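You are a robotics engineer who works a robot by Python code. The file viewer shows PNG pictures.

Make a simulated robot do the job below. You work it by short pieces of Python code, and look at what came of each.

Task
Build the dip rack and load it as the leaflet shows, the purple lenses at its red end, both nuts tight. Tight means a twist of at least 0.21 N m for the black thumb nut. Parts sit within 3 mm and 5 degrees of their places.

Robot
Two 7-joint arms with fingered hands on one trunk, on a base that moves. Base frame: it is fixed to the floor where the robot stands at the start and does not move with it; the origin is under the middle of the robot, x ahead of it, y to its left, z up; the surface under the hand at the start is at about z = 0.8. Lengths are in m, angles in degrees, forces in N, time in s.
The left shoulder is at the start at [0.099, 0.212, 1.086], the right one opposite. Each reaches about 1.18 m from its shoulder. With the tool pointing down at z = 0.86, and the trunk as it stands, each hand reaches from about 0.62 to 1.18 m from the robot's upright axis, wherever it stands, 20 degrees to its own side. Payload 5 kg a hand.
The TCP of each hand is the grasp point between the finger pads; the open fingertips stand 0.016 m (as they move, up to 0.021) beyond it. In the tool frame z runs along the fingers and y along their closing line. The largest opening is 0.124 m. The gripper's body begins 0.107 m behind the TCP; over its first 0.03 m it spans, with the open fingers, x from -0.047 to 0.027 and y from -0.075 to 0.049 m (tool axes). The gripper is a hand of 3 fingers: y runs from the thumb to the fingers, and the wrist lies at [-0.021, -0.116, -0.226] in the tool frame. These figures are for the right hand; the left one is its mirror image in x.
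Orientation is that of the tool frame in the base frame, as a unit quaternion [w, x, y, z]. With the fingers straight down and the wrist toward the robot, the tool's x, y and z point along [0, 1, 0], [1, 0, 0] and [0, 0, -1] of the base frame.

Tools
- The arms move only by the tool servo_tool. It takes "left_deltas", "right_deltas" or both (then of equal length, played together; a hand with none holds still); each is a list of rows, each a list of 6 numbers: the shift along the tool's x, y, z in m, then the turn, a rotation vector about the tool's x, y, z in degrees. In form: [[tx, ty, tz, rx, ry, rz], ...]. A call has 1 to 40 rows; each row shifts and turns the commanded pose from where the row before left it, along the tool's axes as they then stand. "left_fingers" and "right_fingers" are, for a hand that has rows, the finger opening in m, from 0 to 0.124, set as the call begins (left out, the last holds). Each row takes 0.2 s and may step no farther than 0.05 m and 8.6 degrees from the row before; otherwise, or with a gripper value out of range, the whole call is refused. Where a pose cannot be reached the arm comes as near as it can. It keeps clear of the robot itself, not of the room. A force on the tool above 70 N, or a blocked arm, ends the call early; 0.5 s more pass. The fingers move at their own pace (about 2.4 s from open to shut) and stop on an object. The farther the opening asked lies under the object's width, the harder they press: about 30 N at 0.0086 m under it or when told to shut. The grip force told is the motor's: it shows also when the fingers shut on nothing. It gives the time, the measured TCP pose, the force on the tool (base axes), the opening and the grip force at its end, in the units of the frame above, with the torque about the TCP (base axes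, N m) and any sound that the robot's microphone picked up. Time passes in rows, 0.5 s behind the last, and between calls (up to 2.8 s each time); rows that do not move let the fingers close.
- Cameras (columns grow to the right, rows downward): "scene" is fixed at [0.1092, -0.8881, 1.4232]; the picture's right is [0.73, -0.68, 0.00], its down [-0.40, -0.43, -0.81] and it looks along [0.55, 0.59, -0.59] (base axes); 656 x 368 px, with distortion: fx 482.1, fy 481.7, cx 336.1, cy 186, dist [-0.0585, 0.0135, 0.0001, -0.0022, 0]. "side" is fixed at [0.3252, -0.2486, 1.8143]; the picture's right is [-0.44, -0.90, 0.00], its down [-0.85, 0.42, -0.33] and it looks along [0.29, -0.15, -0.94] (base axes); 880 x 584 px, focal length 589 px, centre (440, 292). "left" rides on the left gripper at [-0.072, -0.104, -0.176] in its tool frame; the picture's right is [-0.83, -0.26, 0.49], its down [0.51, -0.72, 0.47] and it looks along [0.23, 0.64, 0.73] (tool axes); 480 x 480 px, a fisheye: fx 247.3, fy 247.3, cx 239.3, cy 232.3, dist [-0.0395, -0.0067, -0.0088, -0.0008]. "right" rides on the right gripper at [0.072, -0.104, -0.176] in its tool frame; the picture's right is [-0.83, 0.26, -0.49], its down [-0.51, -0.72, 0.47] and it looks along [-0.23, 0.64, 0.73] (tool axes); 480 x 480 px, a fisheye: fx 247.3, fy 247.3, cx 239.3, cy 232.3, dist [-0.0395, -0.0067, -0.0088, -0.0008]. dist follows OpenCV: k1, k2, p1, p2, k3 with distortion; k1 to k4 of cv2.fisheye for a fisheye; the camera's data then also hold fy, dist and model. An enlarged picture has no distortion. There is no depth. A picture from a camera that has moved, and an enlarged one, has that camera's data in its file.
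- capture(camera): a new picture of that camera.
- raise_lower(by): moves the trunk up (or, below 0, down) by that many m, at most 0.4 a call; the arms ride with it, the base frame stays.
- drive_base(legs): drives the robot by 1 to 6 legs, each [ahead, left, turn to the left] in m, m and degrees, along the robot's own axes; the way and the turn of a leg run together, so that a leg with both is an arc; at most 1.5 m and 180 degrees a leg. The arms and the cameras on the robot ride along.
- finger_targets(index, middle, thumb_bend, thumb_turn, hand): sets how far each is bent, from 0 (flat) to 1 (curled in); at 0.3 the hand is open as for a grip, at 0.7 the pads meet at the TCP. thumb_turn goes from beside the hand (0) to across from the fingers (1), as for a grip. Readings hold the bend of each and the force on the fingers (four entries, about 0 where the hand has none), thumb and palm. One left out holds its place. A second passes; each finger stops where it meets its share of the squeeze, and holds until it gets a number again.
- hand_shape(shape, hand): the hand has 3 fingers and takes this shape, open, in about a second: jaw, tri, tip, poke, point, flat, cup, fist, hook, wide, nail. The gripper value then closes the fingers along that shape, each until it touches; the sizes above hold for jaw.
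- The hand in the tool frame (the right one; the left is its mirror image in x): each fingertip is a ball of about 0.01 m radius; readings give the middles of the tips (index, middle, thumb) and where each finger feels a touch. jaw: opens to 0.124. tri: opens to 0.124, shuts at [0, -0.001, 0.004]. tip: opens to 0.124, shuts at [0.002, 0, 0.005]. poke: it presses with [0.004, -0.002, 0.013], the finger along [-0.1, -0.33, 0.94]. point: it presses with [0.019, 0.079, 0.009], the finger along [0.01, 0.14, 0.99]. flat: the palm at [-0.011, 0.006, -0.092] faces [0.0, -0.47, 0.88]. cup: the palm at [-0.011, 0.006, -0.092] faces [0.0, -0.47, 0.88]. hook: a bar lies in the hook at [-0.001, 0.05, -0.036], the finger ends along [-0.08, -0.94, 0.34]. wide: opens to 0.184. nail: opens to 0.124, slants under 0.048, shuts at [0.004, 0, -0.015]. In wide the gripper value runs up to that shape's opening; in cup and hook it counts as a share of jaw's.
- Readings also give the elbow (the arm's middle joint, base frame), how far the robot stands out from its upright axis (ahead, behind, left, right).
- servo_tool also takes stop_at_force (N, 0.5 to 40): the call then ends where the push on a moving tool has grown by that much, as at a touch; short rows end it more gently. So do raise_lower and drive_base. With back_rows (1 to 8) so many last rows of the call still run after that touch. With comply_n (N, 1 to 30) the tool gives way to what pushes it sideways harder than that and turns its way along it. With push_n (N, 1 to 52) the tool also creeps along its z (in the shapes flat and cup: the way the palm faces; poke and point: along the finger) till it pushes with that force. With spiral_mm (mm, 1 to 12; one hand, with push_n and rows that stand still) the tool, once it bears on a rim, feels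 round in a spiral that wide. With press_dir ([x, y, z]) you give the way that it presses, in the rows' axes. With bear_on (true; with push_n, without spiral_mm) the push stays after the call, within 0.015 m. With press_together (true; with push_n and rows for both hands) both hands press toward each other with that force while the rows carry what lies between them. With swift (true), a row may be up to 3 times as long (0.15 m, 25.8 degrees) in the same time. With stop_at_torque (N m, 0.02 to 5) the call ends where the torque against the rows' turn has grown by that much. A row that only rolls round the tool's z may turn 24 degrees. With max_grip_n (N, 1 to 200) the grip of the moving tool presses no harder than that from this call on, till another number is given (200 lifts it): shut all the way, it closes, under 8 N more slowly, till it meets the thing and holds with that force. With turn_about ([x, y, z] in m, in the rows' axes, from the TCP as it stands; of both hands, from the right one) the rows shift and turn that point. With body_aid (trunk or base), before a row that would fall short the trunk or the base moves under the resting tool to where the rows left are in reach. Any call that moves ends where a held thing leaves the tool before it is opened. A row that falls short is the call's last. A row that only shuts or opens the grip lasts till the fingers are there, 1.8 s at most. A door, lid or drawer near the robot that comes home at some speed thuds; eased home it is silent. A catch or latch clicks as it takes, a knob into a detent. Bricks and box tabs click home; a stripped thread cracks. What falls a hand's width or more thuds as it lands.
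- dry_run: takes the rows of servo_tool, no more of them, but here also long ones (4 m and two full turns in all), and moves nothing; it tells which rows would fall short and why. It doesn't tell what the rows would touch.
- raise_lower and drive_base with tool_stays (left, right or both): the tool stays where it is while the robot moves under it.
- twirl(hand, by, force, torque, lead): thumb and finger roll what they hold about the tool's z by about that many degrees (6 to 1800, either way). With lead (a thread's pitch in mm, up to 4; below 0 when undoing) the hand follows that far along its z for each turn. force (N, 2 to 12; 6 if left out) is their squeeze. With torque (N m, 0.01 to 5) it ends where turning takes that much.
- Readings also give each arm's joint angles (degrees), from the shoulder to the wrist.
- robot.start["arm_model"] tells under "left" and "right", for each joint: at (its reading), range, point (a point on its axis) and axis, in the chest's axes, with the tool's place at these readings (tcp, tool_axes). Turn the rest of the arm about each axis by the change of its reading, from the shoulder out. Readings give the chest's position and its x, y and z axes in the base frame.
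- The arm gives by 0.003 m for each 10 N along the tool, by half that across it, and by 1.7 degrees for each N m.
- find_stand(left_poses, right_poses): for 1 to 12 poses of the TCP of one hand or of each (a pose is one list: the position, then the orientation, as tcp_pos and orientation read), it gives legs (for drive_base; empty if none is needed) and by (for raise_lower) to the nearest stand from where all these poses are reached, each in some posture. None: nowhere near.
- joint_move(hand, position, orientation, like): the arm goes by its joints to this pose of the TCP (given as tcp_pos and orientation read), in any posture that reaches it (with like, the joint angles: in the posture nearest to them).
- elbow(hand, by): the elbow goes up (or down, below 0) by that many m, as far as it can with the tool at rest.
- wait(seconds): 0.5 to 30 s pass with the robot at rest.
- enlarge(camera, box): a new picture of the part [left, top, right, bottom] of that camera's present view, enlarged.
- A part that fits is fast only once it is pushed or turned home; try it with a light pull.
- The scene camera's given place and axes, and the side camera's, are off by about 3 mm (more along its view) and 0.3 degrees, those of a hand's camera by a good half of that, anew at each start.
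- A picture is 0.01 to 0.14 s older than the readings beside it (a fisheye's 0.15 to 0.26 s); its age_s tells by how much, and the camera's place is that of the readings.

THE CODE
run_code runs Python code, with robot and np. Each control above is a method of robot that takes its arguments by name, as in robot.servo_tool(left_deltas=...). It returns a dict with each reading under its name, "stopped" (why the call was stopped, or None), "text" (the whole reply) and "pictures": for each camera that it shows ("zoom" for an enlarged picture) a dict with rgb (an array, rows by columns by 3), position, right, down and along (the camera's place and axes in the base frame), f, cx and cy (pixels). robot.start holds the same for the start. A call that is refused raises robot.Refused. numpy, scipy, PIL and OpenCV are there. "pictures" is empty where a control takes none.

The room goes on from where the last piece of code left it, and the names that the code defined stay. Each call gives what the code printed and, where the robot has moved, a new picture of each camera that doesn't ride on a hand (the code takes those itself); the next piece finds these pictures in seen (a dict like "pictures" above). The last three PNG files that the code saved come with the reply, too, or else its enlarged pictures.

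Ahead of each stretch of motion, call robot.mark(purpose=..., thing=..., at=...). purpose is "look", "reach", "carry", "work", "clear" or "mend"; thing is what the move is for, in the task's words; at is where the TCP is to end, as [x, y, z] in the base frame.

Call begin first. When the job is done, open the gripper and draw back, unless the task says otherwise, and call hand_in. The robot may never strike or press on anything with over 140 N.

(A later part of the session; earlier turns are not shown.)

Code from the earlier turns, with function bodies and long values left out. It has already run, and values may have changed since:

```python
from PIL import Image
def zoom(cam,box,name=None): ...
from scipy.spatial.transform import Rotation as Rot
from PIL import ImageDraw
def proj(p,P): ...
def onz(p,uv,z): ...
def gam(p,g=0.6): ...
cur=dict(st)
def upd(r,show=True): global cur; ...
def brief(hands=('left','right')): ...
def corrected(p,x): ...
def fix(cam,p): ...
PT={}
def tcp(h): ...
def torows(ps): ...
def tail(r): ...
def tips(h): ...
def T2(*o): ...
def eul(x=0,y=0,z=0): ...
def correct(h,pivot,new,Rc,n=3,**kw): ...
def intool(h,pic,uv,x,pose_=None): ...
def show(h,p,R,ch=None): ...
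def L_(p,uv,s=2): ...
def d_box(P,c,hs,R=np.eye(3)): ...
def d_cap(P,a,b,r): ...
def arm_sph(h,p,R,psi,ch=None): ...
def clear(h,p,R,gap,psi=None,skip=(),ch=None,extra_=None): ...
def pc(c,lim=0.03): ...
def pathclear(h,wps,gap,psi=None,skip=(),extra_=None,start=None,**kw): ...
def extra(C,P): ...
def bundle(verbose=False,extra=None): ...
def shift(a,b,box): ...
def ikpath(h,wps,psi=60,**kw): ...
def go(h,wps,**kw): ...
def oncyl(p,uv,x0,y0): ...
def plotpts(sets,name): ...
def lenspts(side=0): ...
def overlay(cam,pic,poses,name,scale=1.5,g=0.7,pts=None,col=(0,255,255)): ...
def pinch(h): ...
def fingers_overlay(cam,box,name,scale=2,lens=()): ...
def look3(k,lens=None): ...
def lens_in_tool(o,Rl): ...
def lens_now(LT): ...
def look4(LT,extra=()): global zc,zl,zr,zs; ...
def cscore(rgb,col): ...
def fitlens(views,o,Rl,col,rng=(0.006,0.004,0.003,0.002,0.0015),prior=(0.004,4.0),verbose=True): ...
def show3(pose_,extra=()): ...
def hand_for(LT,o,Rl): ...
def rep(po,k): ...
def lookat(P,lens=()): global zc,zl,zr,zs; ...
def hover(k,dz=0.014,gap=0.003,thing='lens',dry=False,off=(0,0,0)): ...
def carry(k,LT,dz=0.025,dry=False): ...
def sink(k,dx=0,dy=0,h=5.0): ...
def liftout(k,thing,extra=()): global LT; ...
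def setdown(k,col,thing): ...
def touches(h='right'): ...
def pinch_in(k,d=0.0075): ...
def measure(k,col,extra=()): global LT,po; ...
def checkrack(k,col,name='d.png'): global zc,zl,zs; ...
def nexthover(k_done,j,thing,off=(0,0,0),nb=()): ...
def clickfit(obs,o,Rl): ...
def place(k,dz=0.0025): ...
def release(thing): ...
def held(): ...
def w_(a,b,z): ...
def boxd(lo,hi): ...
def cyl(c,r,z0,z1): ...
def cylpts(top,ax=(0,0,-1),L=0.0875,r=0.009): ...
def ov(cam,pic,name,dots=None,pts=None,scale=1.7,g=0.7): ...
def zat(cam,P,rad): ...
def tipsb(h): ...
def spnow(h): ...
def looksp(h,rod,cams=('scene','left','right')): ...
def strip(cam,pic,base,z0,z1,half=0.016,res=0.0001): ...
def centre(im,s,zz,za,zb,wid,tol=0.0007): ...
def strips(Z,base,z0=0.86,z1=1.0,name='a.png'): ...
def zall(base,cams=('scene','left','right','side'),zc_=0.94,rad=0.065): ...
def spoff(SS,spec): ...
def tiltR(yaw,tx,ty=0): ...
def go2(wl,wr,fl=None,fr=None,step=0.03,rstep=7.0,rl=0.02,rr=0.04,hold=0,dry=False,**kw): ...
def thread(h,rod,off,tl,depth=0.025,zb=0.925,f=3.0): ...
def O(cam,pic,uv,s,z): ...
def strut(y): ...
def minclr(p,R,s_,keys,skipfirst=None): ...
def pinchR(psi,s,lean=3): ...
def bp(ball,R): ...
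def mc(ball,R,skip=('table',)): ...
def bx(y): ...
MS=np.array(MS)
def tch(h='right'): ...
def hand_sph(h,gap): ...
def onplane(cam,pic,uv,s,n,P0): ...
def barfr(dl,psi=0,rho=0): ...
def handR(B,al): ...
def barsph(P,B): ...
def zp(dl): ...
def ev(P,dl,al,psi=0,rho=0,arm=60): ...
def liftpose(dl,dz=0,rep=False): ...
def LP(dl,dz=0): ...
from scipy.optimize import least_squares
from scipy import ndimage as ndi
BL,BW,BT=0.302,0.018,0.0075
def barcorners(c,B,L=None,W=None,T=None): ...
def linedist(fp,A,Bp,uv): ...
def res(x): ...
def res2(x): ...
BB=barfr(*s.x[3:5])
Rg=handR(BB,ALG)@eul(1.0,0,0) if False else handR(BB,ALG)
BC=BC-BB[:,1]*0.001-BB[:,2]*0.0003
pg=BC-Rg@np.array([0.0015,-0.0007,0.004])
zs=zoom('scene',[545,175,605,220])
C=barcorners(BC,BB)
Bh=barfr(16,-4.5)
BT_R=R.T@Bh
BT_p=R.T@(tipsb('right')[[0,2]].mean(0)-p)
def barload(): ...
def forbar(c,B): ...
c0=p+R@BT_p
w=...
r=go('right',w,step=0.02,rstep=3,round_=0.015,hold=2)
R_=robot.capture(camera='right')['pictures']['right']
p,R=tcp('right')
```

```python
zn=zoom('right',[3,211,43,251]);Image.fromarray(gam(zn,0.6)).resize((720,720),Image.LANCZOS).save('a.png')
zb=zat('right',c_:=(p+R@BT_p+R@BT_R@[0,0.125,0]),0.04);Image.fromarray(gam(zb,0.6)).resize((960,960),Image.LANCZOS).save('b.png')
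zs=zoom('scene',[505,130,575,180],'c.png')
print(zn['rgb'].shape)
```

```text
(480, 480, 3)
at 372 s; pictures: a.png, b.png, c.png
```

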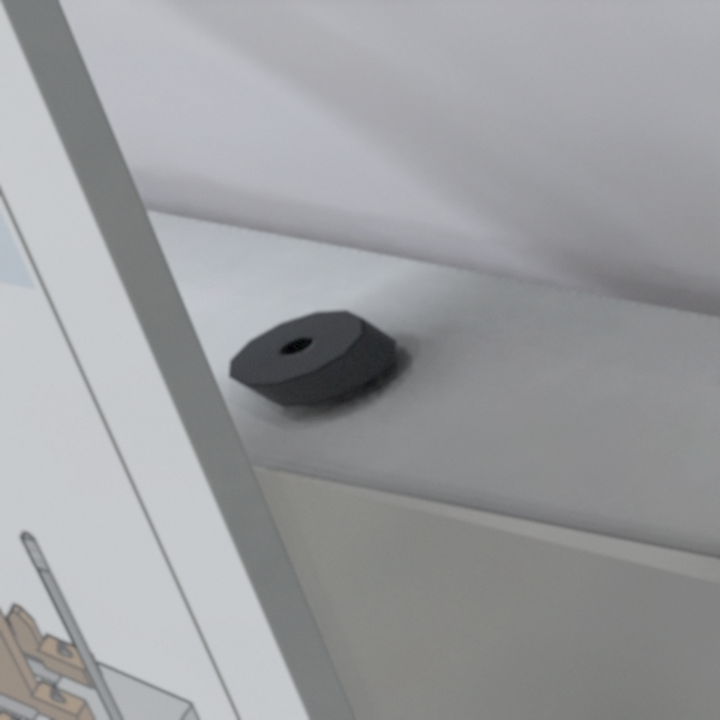

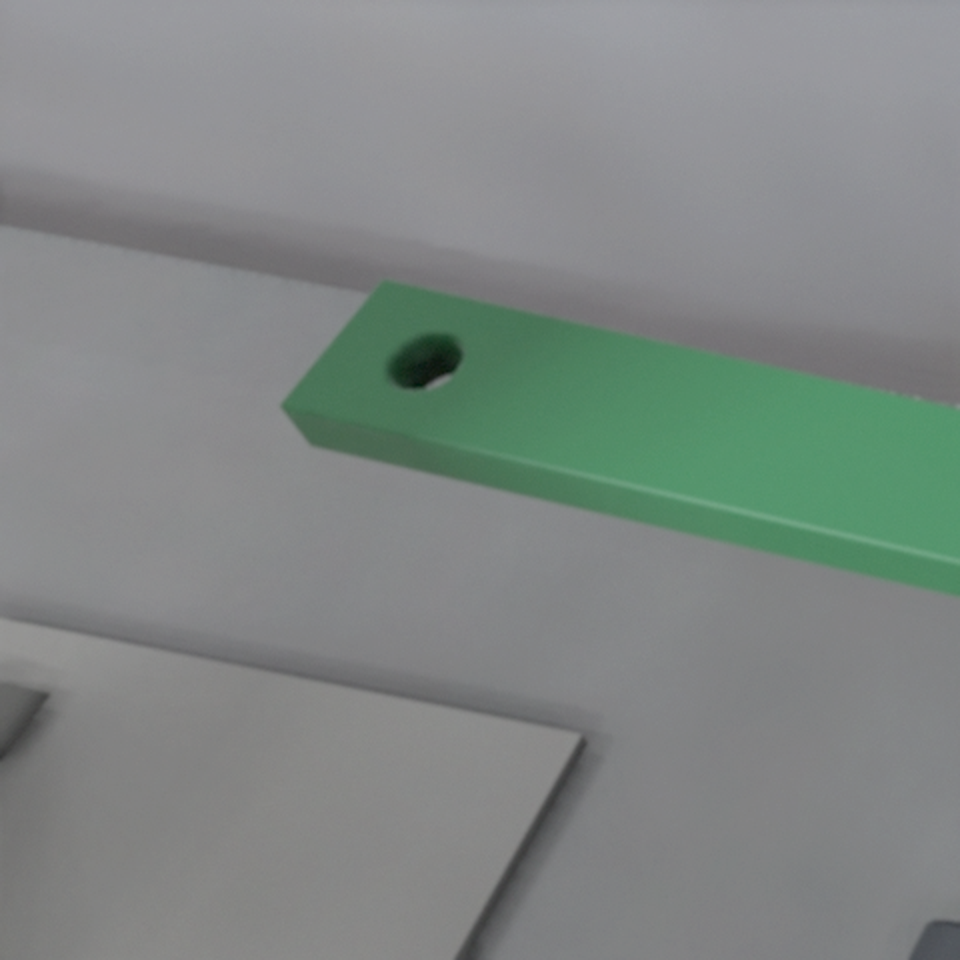

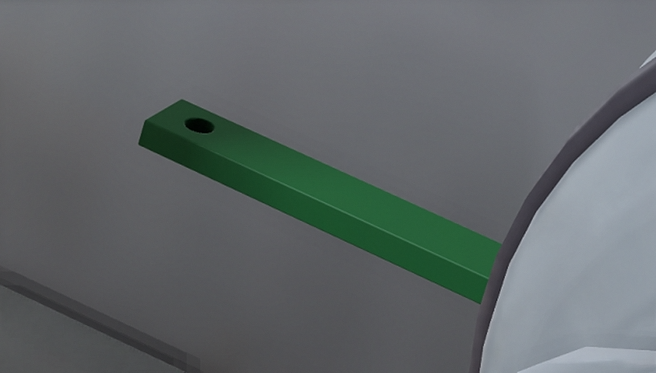

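```python
print('nut2',O('right',zn,(296,346),1.5,0.8151),O('right',zn,(296,346),1.5,0.8105),zn['position'])
ZN=[zn]
def green(rgb):
    a=ndi.gaussian_filter(rgb.astype(float),(0.7,0.7,0));return (a[...,1]-np.maximum(a[...,0],a[...,2]))/(a.sum(2)/3+12)
def greenlin(rgb):
    a=rgb.astype(float);return a[...,1]-(a[...,0]+a[...,2])/2
EDG=[(a,b) for a in barcorners(np.zeros(3),np.eye(3)) for b in barcorners(np.zeros(3),np.eye(3)) if a<b and sum(x!=y for x,y in zip(a,b))==1]
def baredges(fp,c,B,win):
    C=barcorners(c,B);o=np.array(fp['position']);g=green(fp['rgb']);gl=greenlin(fp['rgb']);H,W=g.shape;out=[]
    for a,b in EDG:
        ax=[i for i in range(3) if a[i]==b[i]];vis=[(B[:,i]*a[i])@(o-C[a])>0 for i in ax]
        if vis[0]==vis[1]: continue
        Lg=np.linalg.norm(C[a]-C[b]);n=max(4,int(Lg/0.002))
        for t in np.linspace(0.0012/Lg,1-0.0012/Lg,n):
            P=C[a]*(1-t)+C[b]*t
            if (P-o)@np.array(fp['along'])<0.02: continue
            u0,u1=proj(fp,np.array([P,P+(C[b]-C[a])/Lg*0.001]));d=u1-u0;d/=np.linalg.norm(d);nn=np.array([d[1],-d[0]])
            ax0=[i for i in range(3) if a[i]!=b[i]][0];cen=c+B[:,ax0]*((P-c)@B[:,ax0]) if ax0==1 else P-B[:,1]*a[1]*0.01-(B[:,[i for i in(0,2) if i!=ax0][0]]*((P-c)@B[:,[i for i in(0,2) if i!=ax0][0]]))
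            if (proj(fp,cen)[0]-u0)@nn>0: nn=-nn
            sc=fp['f']/np.linalg.norm(P-o);wp=max(win*sc,4);ss=np.arange(-wp-4,wp+4.01,0.5);uv=u0+ss[:,None]*nn
            if uv.min()<1 or uv[:,0].max()>W-2 or uv[:,1].max()>H-2: continue
            v=ndi.map_coordinates(g,uv[:,::-1].T,order=1)
            if v[:4].mean()<0.15 or v[-4:].mean()>0.07: continue
            i=np.where(v>0.11)[0].max()
            if (v[:i]<0.11).sum()>1: continue
            l=ndi.map_coordinates(gl,uv[:,::-1].T,order=1);i0,i1=max(i-8,0),min(i+9,len(l)-1);li,lo=l[max(i0-2,0):i0+1].mean(),l[i1:i1+3].mean()
            if li-lo<6: continue
            s_=ss[i0]+0.5*np.trapezoid(np.clip((l[i0:i1+1]-lo)/(li-lo),-0.2,1.2))
            out.append((a,b,u0+s_*nn,sc))
    return out
def rays(fp,uvs):
    o=np.array(fp['position']);d=np.array([onz(fp,uv,o[2]-1)-o for uv in uvs]);return o,d/np.linalg.norm(d,axis=1)[:,None]
def fitbar(views,c,B,wins=(0.004,0.002,0.0012),prior=(0.004,3.0),wts=None,quiet=False):
    c=np.array(c,float);c_0,B_0=c.copy(),B.copy()
    for win in wins:
        E=[]
        for vi,fp in enumerate(views):
            e=baredges(fp,c,B,win)
            if e: o,d=rays(fp,[x[2] for x in e]);E.append((vi,e,o,d))
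        def res(x,split=False):
            B2=B@Rot.from_rotvec(x[3:]).as_matrix();C=barcorners(c+x[:3],B2);r=[]
            for vi,e,o,d in E:
                A=np.array([C[q[0]] for q in e]);Bq=np.array([C[q[1]] for q in e]);n=np.cross(d,Bq-A);n/=np.linalg.norm(n,axis=1)[:,None]
                sg=np.sign(((A-(c+x[:3]))*n).sum(1));wv=np.array([1.0 if q[0][1]==q[1][1] else 0.5 for q in e])
                r.append(((A-o)*n).sum(1)*sg*1000*wv*(wts[vi] if wts else 1))
            if split: return r
            return np.concatenate(r+[(c+x[:3]-c_0)/prior[0]*0.3,np.degrees(Rot.from_matrix(B_0.T@B2).as_rotvec())/prior[1]*0.3])
        s=least_squares(res,np.zeros(6),loss='soft_l1',f_scale=0.3,x_scale=[1e-3]*3+[1e-2]*3);rs=res(s.x,True)
        c=c+s.x[:3];B=B@Rot.from_rotvec(s.x[3:]).as_matrix()
    if not quiet: print('views',[(E[i][0],len(r),round(float(np.median(r)),2),round(float(r.std()),2)) for i,r in enumerate(rs)],'c',c.round(4),'rot',np.degrees(Rot.from_matrix(B).as_rotvec()).round(2))
    return c,B,E
def drawbar(fp,c,B,name,scale=2,E=None,extra=None):
    im=Image.fromarray(gam(fp,0.6));im=im.resize((int(im.width*scale),int(im.height*scale)),Image.LANCZOS);dr=ImageDraw.Draw(im);C=barcorners(c,B)
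    P=[C[a]*(1-t)+C[b]*t for a,b in EDG for t in np.linspace(0,1,max(3,int(np.linalg.norm(C[a]-C[b])/0.004)))]
    P+=[c+B@[0.0035*np.cos(a),y+0.0035*np.sin(a),BT/2] for y in(-0.14,0.14) for a in np.linspace(0,6.28,13)]
    if extra is not None: P+=list(extra)
    P=np.array(P);P=P[(P-fp['position'])@np.array(fp['along'])>0.02]
    for x,y in (proj(fp,P)+.5)*scale-.5: dr.ellipse([x-1,y-1,x+1,y+1],fill=(255,255,0))
    if name: im.save(name)
    return im
zd=zoom('side',[435,30,600,125]);zb2=zat('right',p+R@BT_p+R@BT_R@[0,0.05,0],0.04)
views=[fix('right',zb),fix('right',zb2),fix('scene',zs),fix('side',zd)]
c,B,E=fitbar(views,p+R@BT_p,R@BT_R,wins=(0.007,0.004,0.002,0.0012),prior=(0.004,5))
drawbar(views[0],c,B,'a.png');drawbar(views[2],c,B,'b.png');drawbar(views[3],c,B,'c.png',1.5)
print('tips in bar frame',((tipsb('right')[[0,2]]-c)@B).round(4))
```

```text
nut2 [ 0.9612 -0.1743  0.8151] [ 0.9635 -0.1664  0.8105] [ 0.8145 -0.7014  1.1207]
views [(0, 82, 0.07, 0.11), (1, 91, 0.09, 0.12), (2, 106, -0.06, 0.2), (3, 193, 0.0, 0.36)] c [ 0.9148 -0.6926  0.9245] rot [ 1.53  2.75 -1.45]
tips in bar frame [[ 0.016   0.0021 -0.0005]
 [-0.0165  0.0007  0.0004]]
at 372 s; pictures: a.png, b.png, c.png
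```

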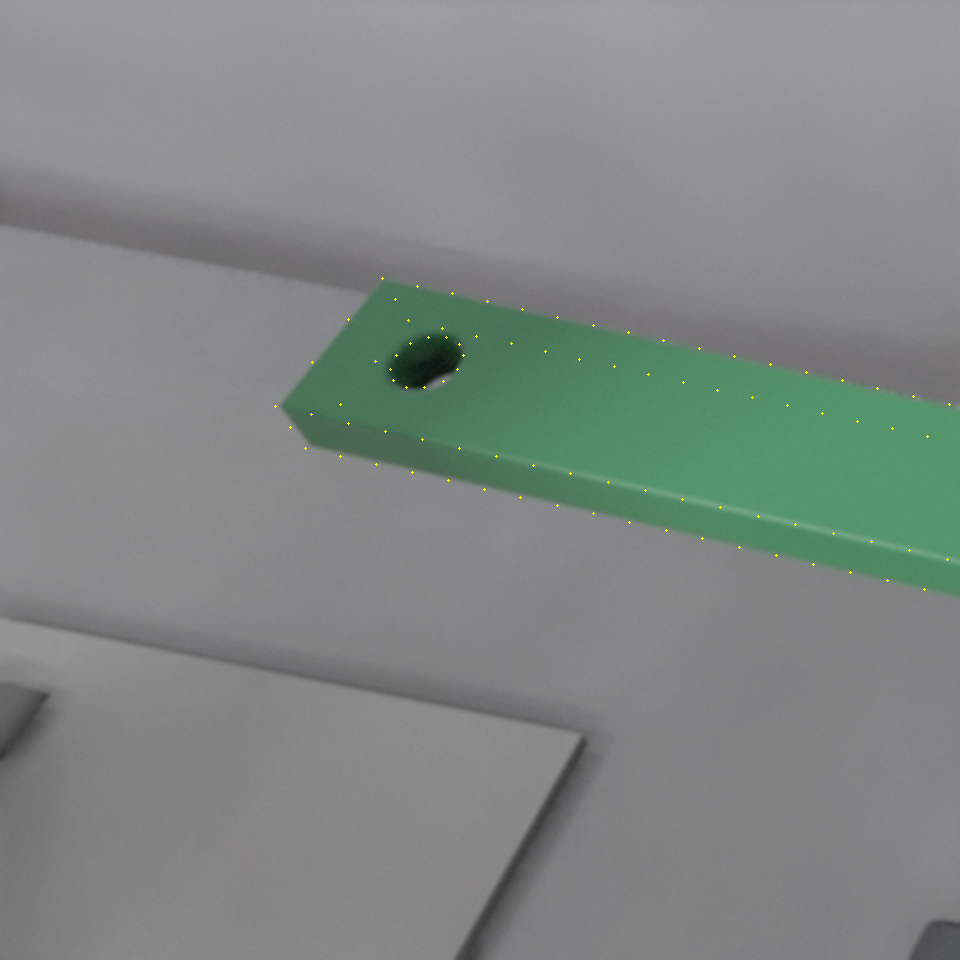

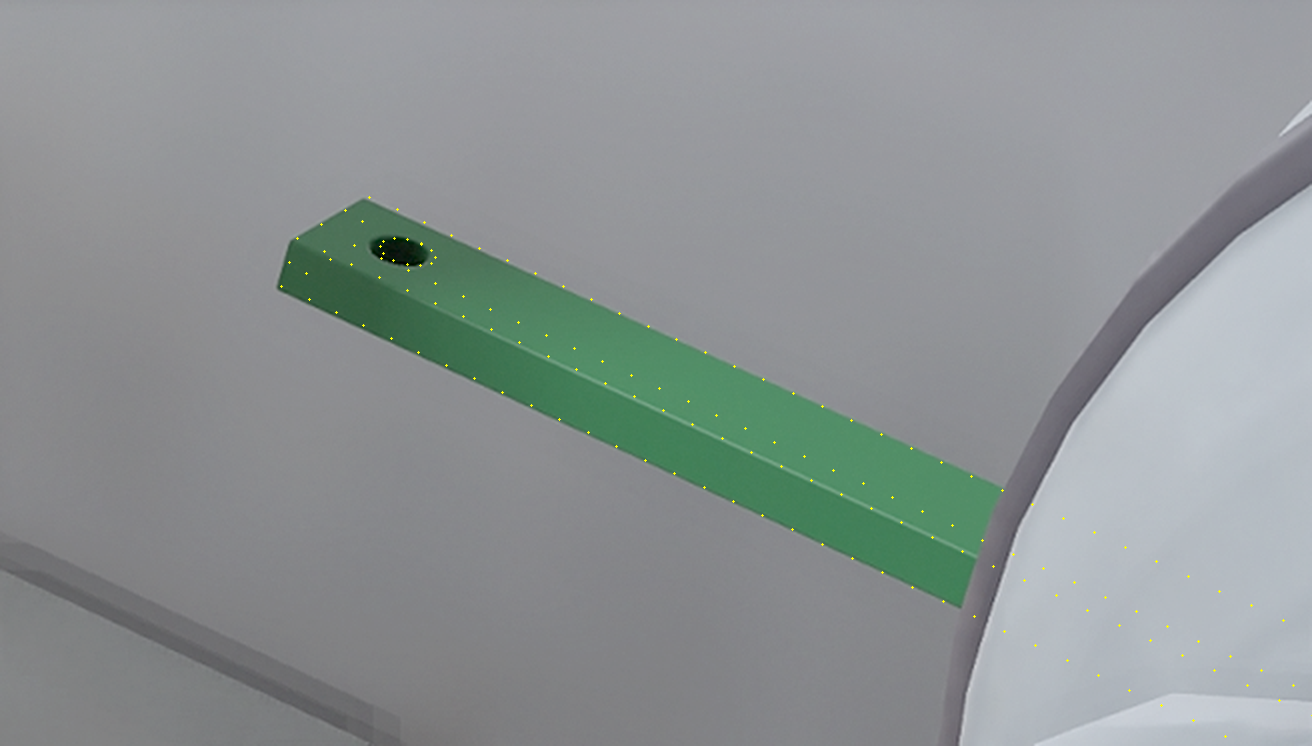

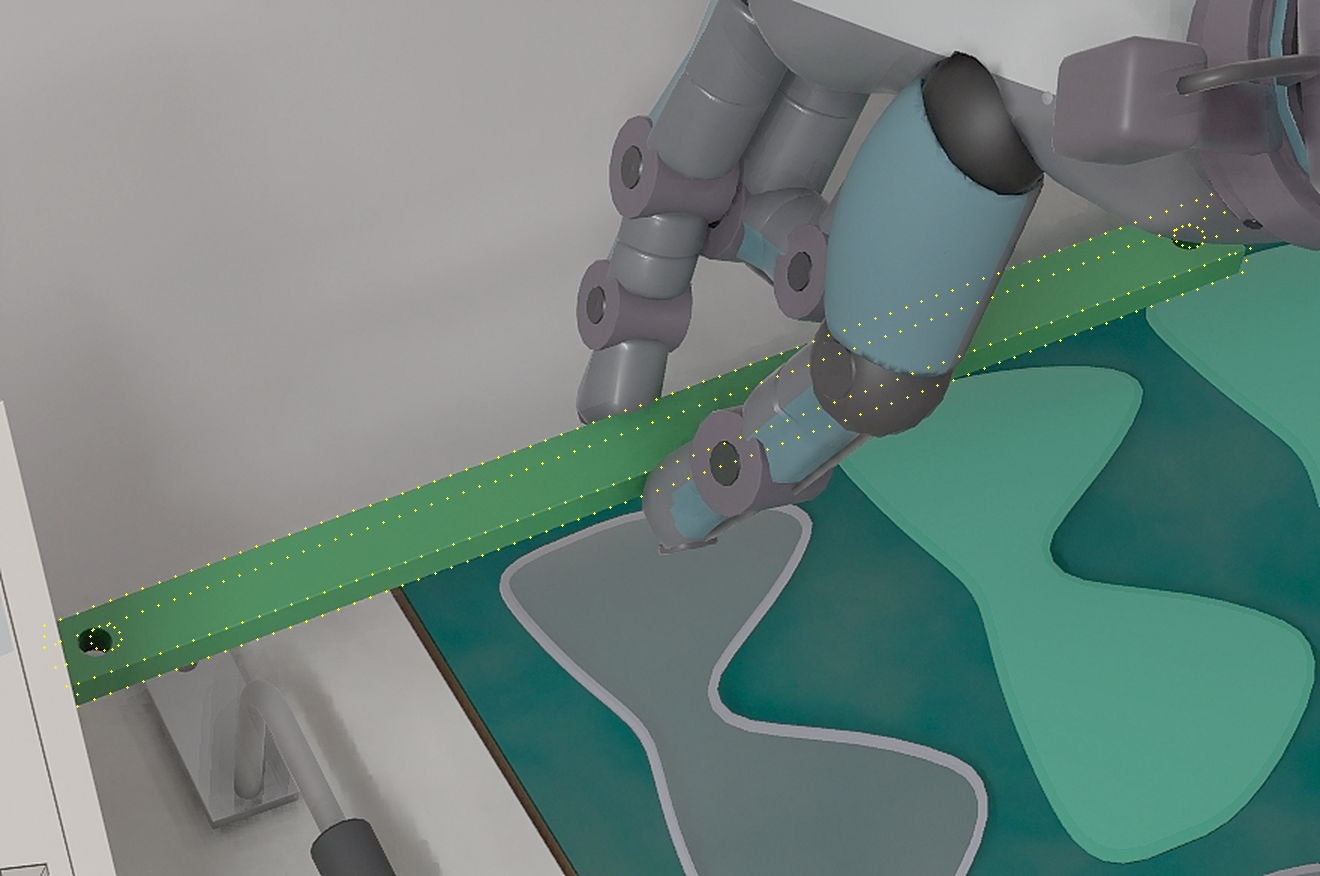

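```python
BL=0.301
p,R=tcp('right');BT_p=R.T@(c-p);BT_R=R.T@B
RL,RR=np.array(PT['rodL']),np.array(PT['rodR']);RC=(RL+RR)/2;ryaw=-np.degrees(np.arctan2(RL[0]-RR[0],RL[1]-RR[1]));print(RC,ryaw,np.linalg.norm(RL-RR))
BR=barfr(0,ryaw)
w=[forbar([0.80,-0.695,0.965],BR),forbar([0.66,-0.56,0.98],BR),forbar([0.585,-0.26,0.975],BR),forbar([RC[0],RC[1],0.955],BR),forbar([RC[0],RC[1],0.933],BR)]
for psi in (45,70):
    print(ikpath('right',w,psi,round_=0.07));pathclear('right',w,0.015,psi,skip=('table',),extra_=barload(),round_=0.07)
show('right',*w[-1]);show('right',*forbar([RC[0],RC[1],0.906],BR))
t=go('right',w,dry=True,round_=0.07)
```

```text
[ 0.573  -0.1849  0.9206] -0.06893879643830748 0.2798138144393306
10.360255286874121
rods 7(load@63), lenses 20(thumb0.0@63), leaflet 25(load@10), spR 31(load@63), spL 31(load@63)
10.360255286874121
rods 7(load@63), lenses 20(thumb0.0@63), leaflet 25(load@10), spR 31(load@63), spL 31(load@63)
right [ 0.573 -0.187  0.935]
   psi 0 [ 38.  -4. -18. 132.   5. -99.  34.] m 12 elbow [ 0.17 -0.39  0.79]
   psi 15 [ 43.   8. -25. 132.  12. -97.  48.] m 12 elbow [ 0.21 -0.48  0.8 ]
   psi 30 [ 50.  20. -34. 132.  19. -94.  61.] m 12 elbow [ 0.25 -0.57  0.84]
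   psi 45 [ 59.  30. -45. 132.  24. -88.  74.] m 12 elbow [ 0.29 -0.65  0.9 ]
   psi 60 [ 71.  38. -59. 132.  28. -82.  87.] m 12 elbow [ 0.33 -0.7   0.98]
   psi 75 [ 88.  43. -77. 132.  31. -75. 100.] m 12 elbow [ 0.37 -0.73  1.08]
   psi 90 [106.  44. -97. 132.  32. -68. 112.] m 12 elbow [ 0.4  -0.73  1.18]
   psi 105 [ 123.   40. -115.  132.   31.  -61.  126.] m 12 elbow [ 0.43 -0.71  1.28]
   psi 105 [-57. 140.  65. 132.  31. -61. 126.] m 7 elbow [ 0.43 -0.71  1.28]
   psi 120 [ 136.   33. -131.  132.   28.  -54.  140.] m 12 elbow [ 0.44 -0.66  1.37]
   psi 120 [-44. 147.  49. 132.  28. -54. 140.] m 0 elbow [ 0.44 -0.66  1.37]
   psi 135 [ 147.   23. -143.  132.   23.  -48.  157.] m 4 elbow [ 0.44 -0.6   1.45]
right [ 0.573 -0.187  0.908]
   psi 0 [ 35.  -3. -18. 131.   5. -95.  33.] m 13 elbow [ 0.15 -0.39  0.78]
   psi 15 [ 40.   9. -25. 131.  11. -93.  47.] m 13 elbow [ 0.19 -0.49  0.8 ]
   psi 30 [ 47.  21. -34. 131.  17. -90.  61.] m 13 elbow [ 0.23 -0.58  0.83]
   psi 45 [ 56.  31. -46. 131.  22. -85.  74.] m 13 elbow [ 0.28 -0.65  0.89]
   psi 60 [ 69.  39. -60. 131.  25. -80.  87.] m 13 elbow [ 0.32 -0.7   0.97]
   psi 75 [ 85.  43. -78. 131.  28. -73. 100.] m 13 elbow [ 0.37 -0.73  1.06]
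   psi 90 [103.  44. -98. 131.  28. -67. 113.] m 13 elbow [ 0.4  -0.73  1.16]
   psi 105 [ 120.   40. -117.  131.   27.  -60.  127.] m 13 elbow [ 0.43 -0.71  1.26]
   psi 105 [-60. 140.  63. 131.  27. -60. 127.] m 6 elbow [ 0.43 -0.71  1.26]
   psi 120 [ 134.   32. -132.  131.   24.  -54.  142.] m 13 elbow [ 0.45 -0.66  1.35]
   psi 135 [ 144.   22. -144.  131.   19.  -49.  159.] m 3 elbow [ 0.45 -0.59  1.43]
23 every row is in reach
right fingertips at the last pose, as now bent (base frame): [[0.59, -0.182, 0.933], [0.566, -0.228, 0.995], [0.557, -0.182, 0.934]]
at 372 s; pictures: scene, side
```

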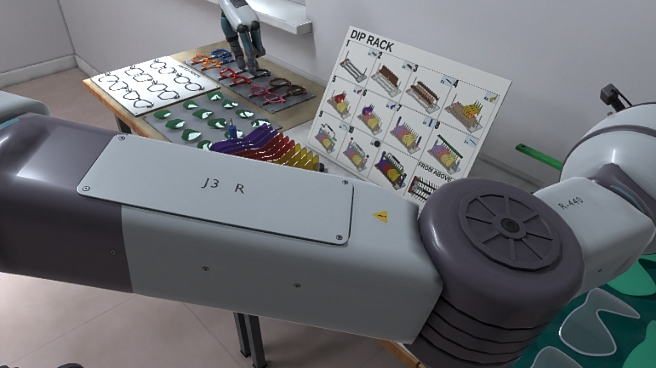

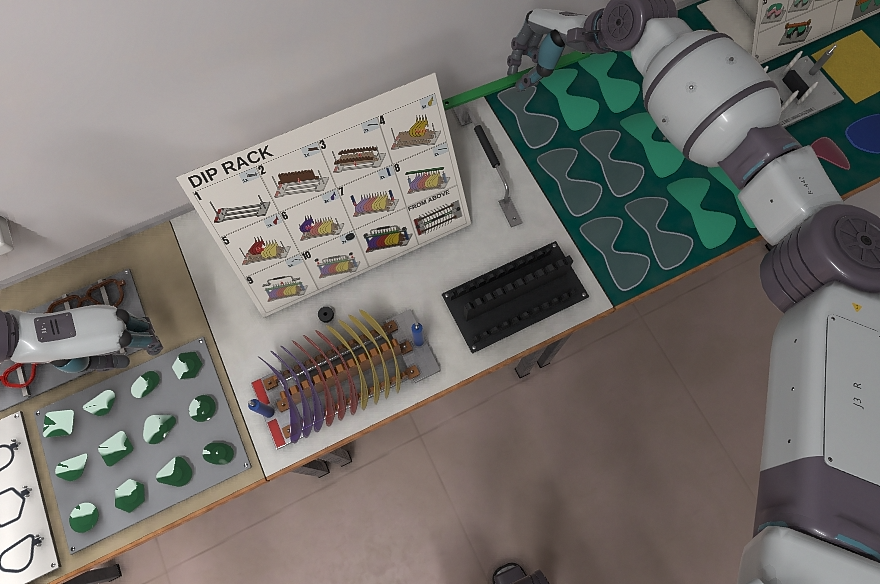

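```python
REF={'sideR':zat('side',RR,0.03),'sideL':zat('side',RL,0.03),'leftL':zat('left',RL,0.025),'leftR':zat('left',RR,0.03)}
def mosaic(ims,name,n=2,sz=480):
    W=Image.new('RGB',(sz*n,sz*((len(ims)+n-1)//n)))
    for i,im in enumerate(ims): W.paste(im.resize((sz,int(sz*im.height/im.width)),Image.LANCZOS),((i%n)*sz,(i//n)*sz))
    W.save(name)
def dots(fp,P,scale=2,col=(255,255,0),im=None,g=0.6,r=1.2):
    if im is None: im=Image.fromarray(gam(fp,g));im=im.resize((int(im.width*scale),int(im.height*scale)),Image.LANCZOS)
    dr=ImageDraw.Draw(im)
    for x,y in (proj(fp,np.array(P))+.5)*scale-.5: dr.ellipse([x-r,y-r,x+r,y+r],fill=col)
    return im
def ring(c,r,n=16,B=np.eye(3)): return [np.array(c)+B@[r*np.cos(a),r*np.sin(a),0] for a in np.linspace(0,2*np.pi,n,endpoint=False)]
def rodpts(T): return ring(T,0.0023,10)+ring(np.array(T)-[0,0,0.023],0.003,12)
mosaic([dots(fix(k[:-1],v),rodpts(RR if k[-1]=='R' else RL),col=(255,0,0),r=2) for k,v in REF.items()],'a.png',2,600)
r=go('right',w,step=0.03,round_=0.07,hold=2);tips('right');tch()
R_=robot.capture(camera='right')['pictures']['right'];L_=robot.capture(camera='left')['pictures']['left'];p,R=tcp('right')
drawbar(fix('right',R_),p+R@BT_p,R@BT_R,'b.png');drawbar(fix('left',L_),p+R@BT_p,R@BT_R,'c.png')
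```

```text
t 378.0 stopped: None | base [-0.0308, -0.2179, 0.3] chest [0.021, -0.2175, 1.2608] 26.1
right [0.5739, -0.1858, 0.9361] [-0.143, 0.713, 0.665, 0.169] F [-0.5, 0.2, -0.8] M [-0.04, -0.01, -0.02] gap 0.0118 grip 9.3 tip
    q [89.8, 43.3, -79.8, 131.4, 30.7, -74.4, 101.6] elbow [0.3766, -0.7297, 1.0909]
   >> ['left_mean force: [-0.04, 0.04, -0.09]', 'right_mean force: [0.18, -0.24, -0.76]', 'right_touch: [[0.0032, 0.0087, 0.0053], -, [0.0016, -0.0092, 0.0042]]']
right tips tool [[0.0038, 0.0157, 0.0054], [-0.0118, -0.0034, -0.0711], [0.0015, -0.0165, 0.0042]] 
   base [[0.59, -0.1812, 0.9332], [0.5662, -0.2267, 0.9951], [0.5577, -0.1814, 0.9326]] forces [8.6, 0.0, 0.0, 0.0, 8.6, 0.0]
touch 0 [0.0032, 0.0087, 0.0053] base [ 0.583  -0.1813  0.9329] rel ball [-0.007  -0.0001 -0.0003]
touch 2 [0.0016, -0.0092, 0.0042] base [ 0.565  -0.1819  0.9328] rel ball [ 0.0073 -0.0005  0.0002]
at 378 s; pictures: scene, side, a.png, b.png, c.png
```

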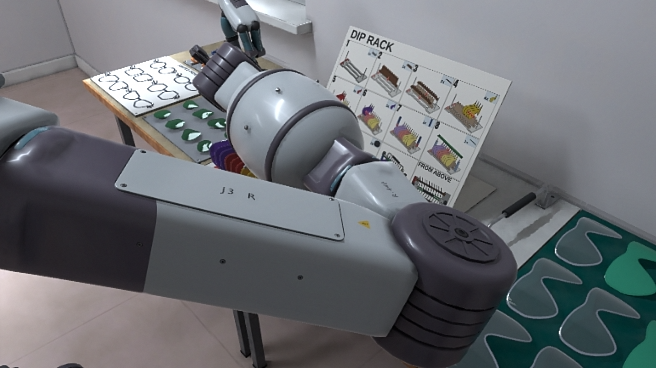

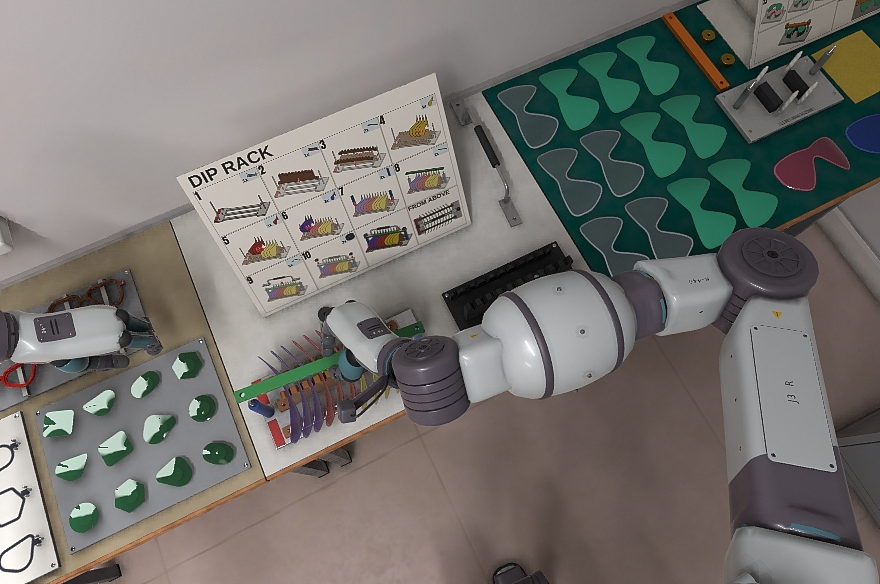

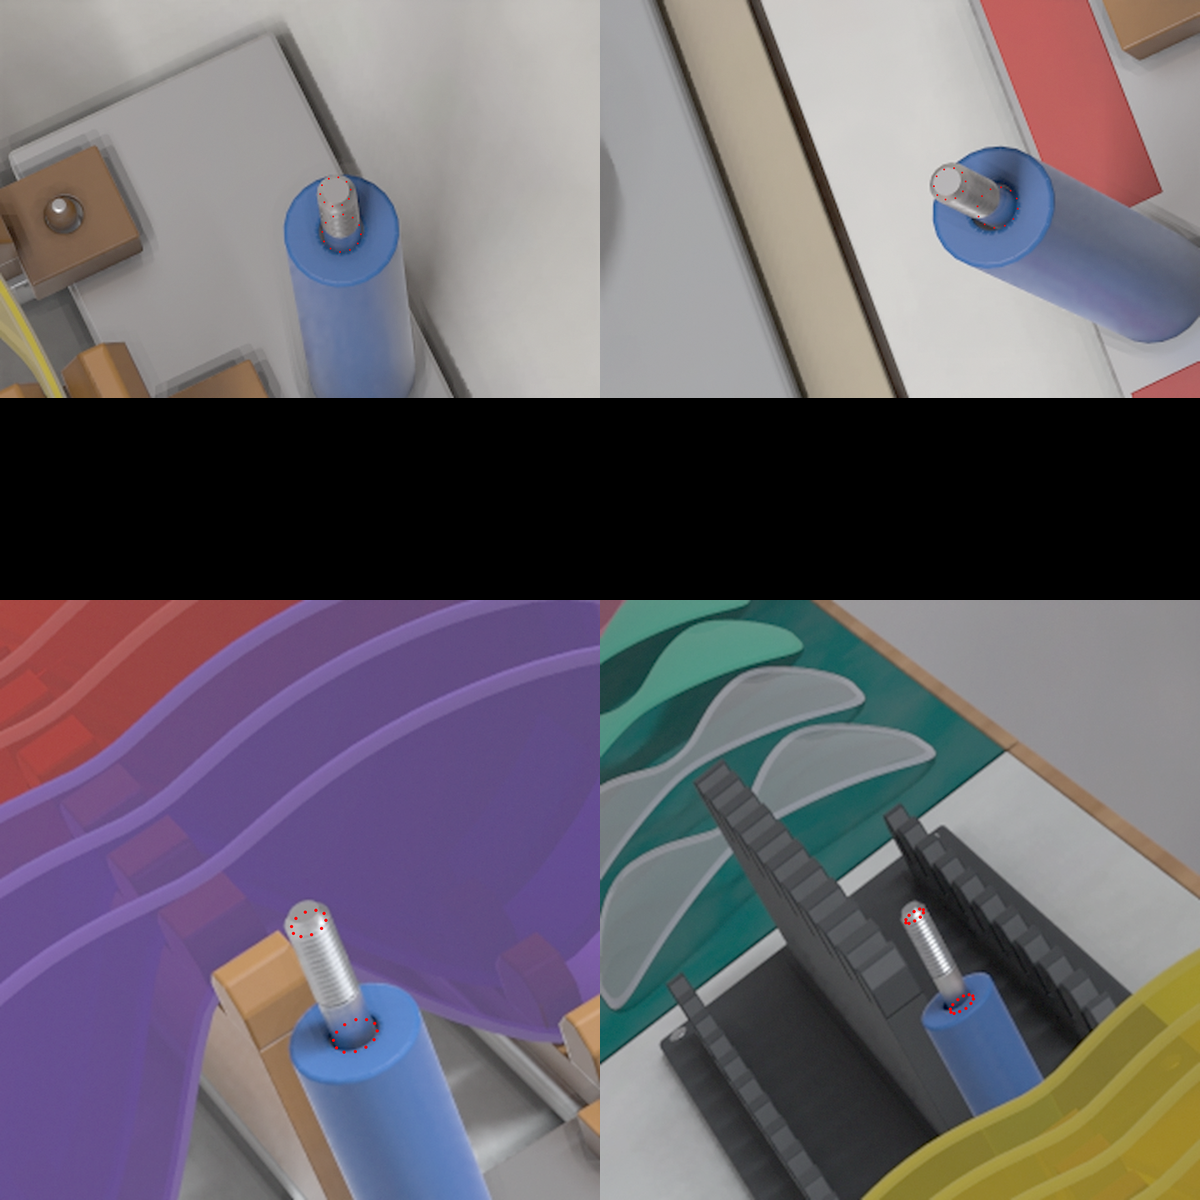

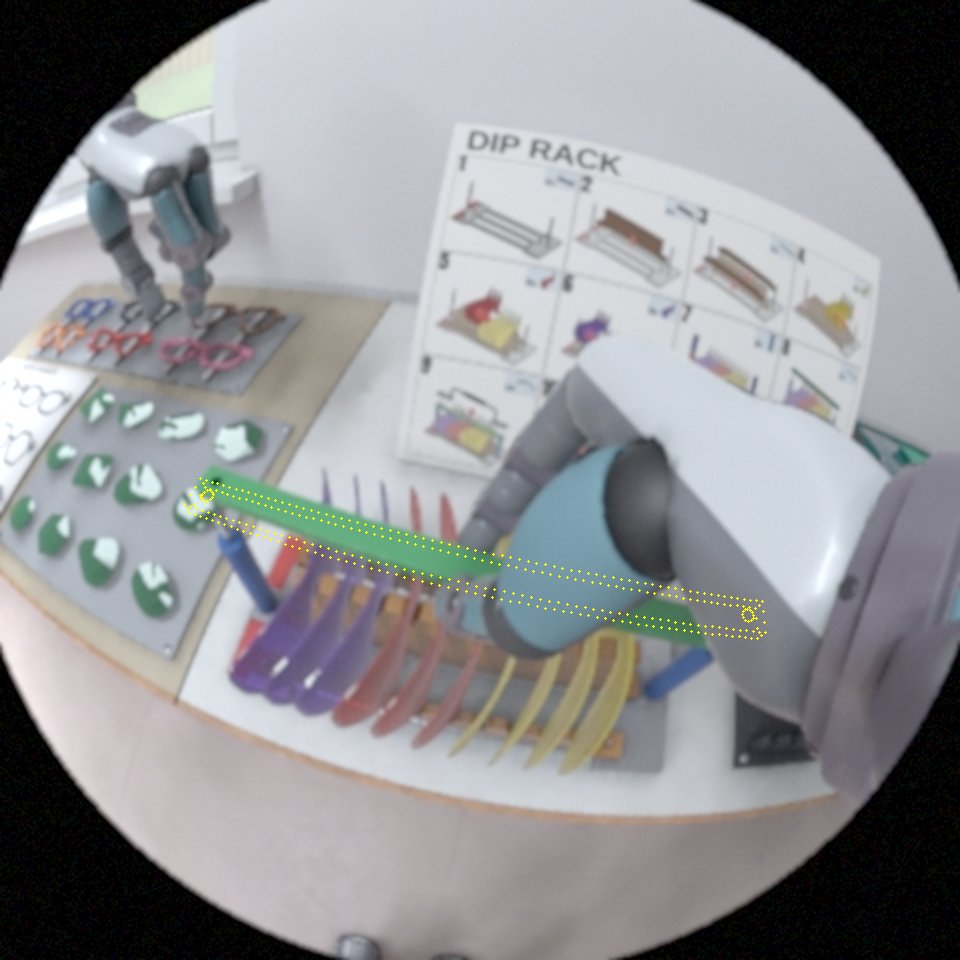

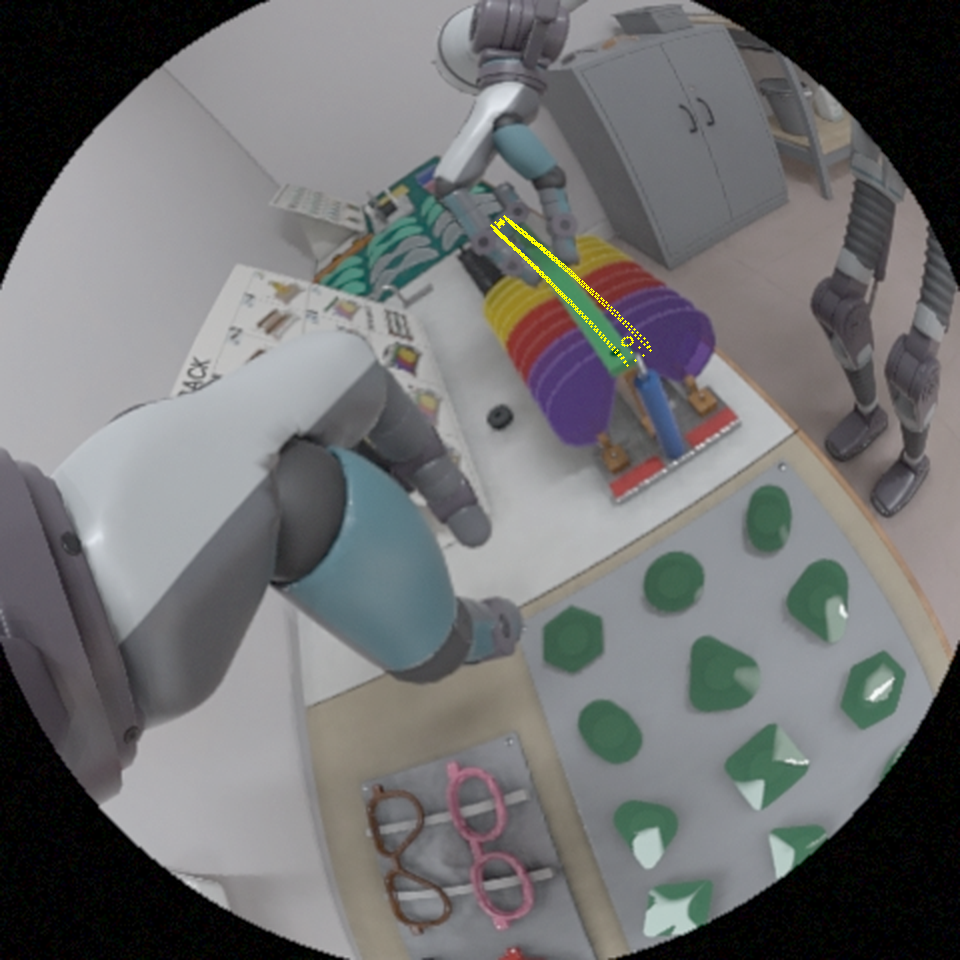

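```python
def barviews(c,B):
    EL,ER=c+B@[0,0.135,0],c+B@[0,-0.135,0]
    return [fix('side',zat('side',EL,0.03)),fix('side',zat('side',ER,0.03)),fix('side',zat('side',c+B@[0,0.07,0],0.04)),fix('right',zat('right',EL,0.03)),fix('right',zat('right',c+B@[0,0.06,0],0.04)),fix('left',zat('left',EL,0.03)),fix('left',zat('left',c+B@[0,0.05,0],0.03))]
c=p+R@BT_p;B=barfr(0,-4)
V=barviews(c,B)
c,B,E=fitbar(V,c,B,wins=(0.006,0.004,0.002,0.0012),prior=(0.004,5))
def holes(c,B): return c+B@[0,0.14,-BT/2],c+B@[0,-0.14,-BT/2]
def rep(c,B):
    hl,hr=holes(c,B);print('L off mm',((hl-RL)*1000).round(1),'R off mm',((hr-RR)*1000).round(1))
rep(c,B)
mosaic([drawbar(V[i],c,B,None,extra=rodpts(RL)+rodpts(RR)) for i in(0,1,3,5)],'a.png',2,640)
```

```text
views [(0, 68, -0.0, 0.14), (1, 48, 0.09, 0.09), (2, 117, 0.18, 0.11), (3, 63, 0.19, 0.25), (4, 97, -0.03, 0.12), (5, 125, 0.01, 0.14), (6, 201, 0.02, 0.17)] c [ 0.5734 -0.1813  0.9346] rot [-0.93  3.82 -4.97]
L off mm [12.   3.1  7.7] R off mm [-11.8   4.   12.9]
at 378 s; pictures: a.png
```

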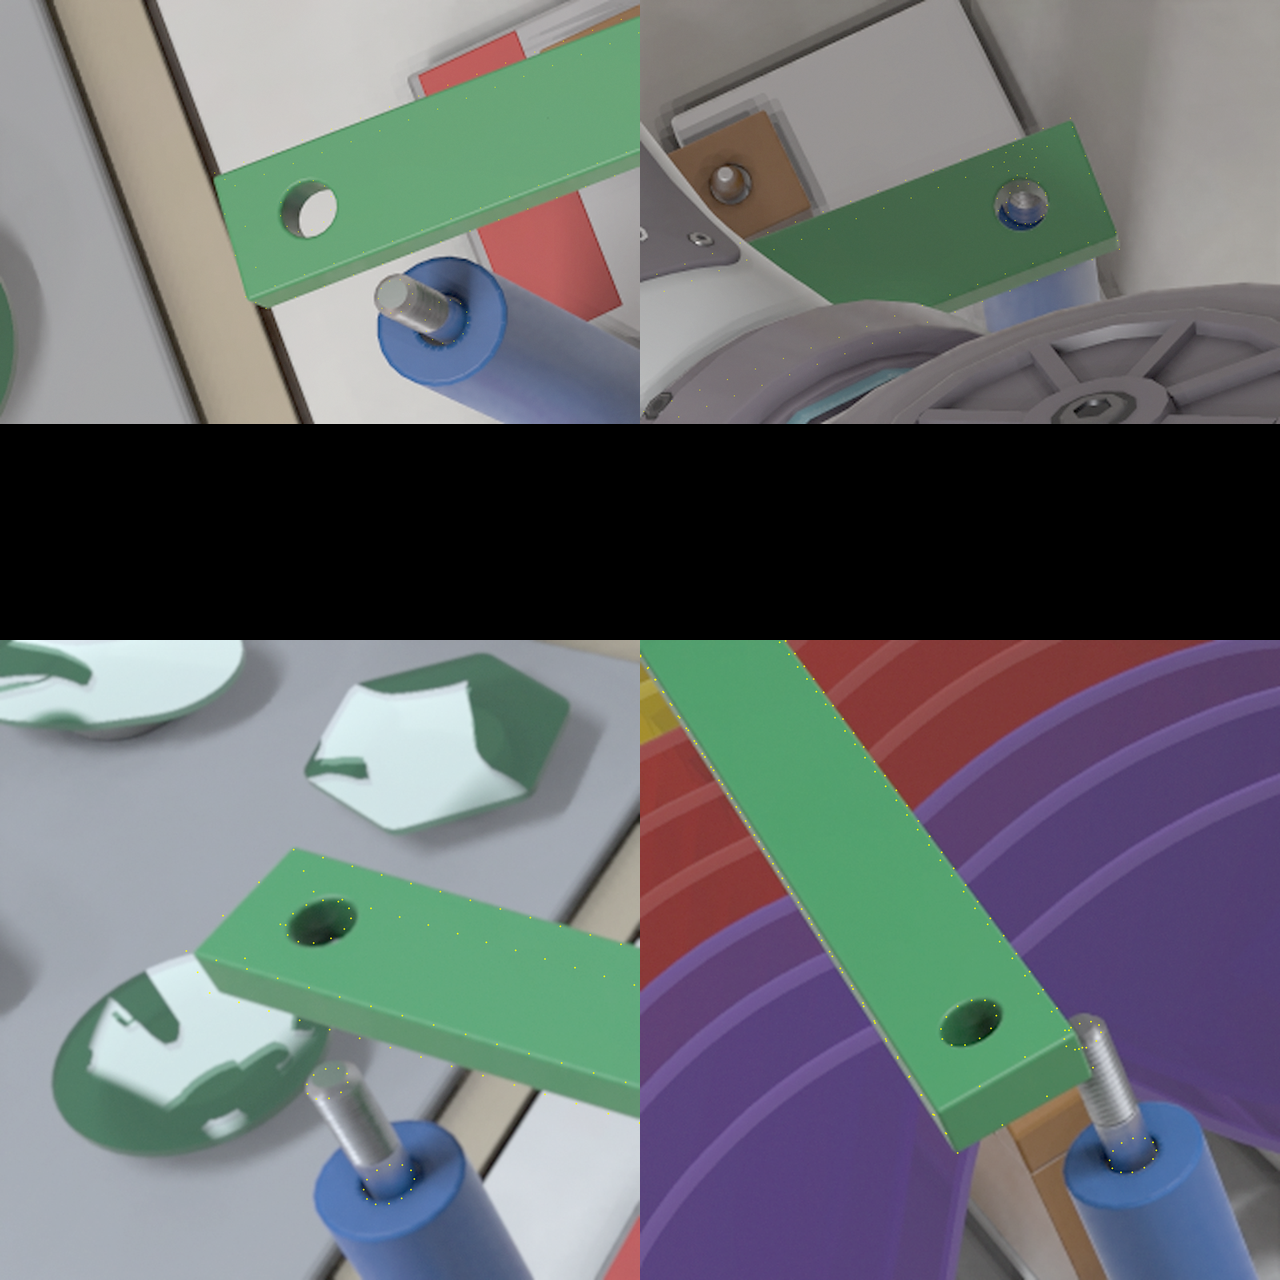

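```python
p,R=tcp('right');BT_p=R.T@(c-p);BT_R=R.T@B
r=go('right',[forbar([RC[0],RC[1],0.9206+0.0035+BT/2],BR)],n=5,hold=3);tips('right')
p,R=tcp('right');c=p+R@BT_p;B=R@BT_R
V=barviews(c,B);c,B,E=fitbar(V,c,B,wins=(0.005,0.003,0.002,0.0012),prior=(0.004,5));rep(c,B)
mosaic([drawbar(V[i],c,B,None,extra=rodpts(RL)+rodpts(RR)) for i in(0,1,3,5)],'a.png',2,640)
```

```text
t 379.7 stopped: None | base [-0.0308, -0.218, 0.3] chest [0.021, -0.2176, 1.2608] 26.1
right [0.5728, -0.1893, 0.9319] [-0.135, 0.676, 0.698, 0.192] F [-0.2, 0.3, -0.6] M [0.02, 0.0, 0.03] gap 0.0122 grip 10.3 tip
    q [88.2, 45.7, -80.5, 131.8, 26.9, -67.5, 98.0] elbow [0.3632, -0.7452, 1.0901]
   >> ['left_mean force: [0.07, 0.23, -0.18]', 'right_mean force: [0.13, 0.14, -0.38]', 'right_touch: [[0.0019, 0.0072, 0.0053], -, [0.0012, -0.0096, 0.0044]]']
right tips tool [[0.0025, 0.0143, 0.005], [-0.0118, -0.0034, -0.0711], [0.0003, -0.0179, 0.0038]] 
   base [[0.5873, -0.1846, 0.9298], [0.5649, -0.2319, 0.9896], [0.5552, -0.1875, 0.9271]] forces [8.8, 0.0, 0.0, 0.0, 8.8, 0.0]
views [(0, 64, -0.13, 0.26), (1, 55, -0.04, 0.17), (2, 111, -0.08, 0.15), (3, 51, -0.1, 0.28), (4, 93, 0.27, 0.24), (5, 119, 0.05, 0.1), (6, 150, 0.02, 0.11)] c [ 0.5718 -0.1844  0.9269] rot [ 0.08 -6.98  3.62]
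L off mm [-9.8  0.4  2.2] R off mm [8.2 0.7 2.9]
at 380 s; pictures: scene, side, a.png
```

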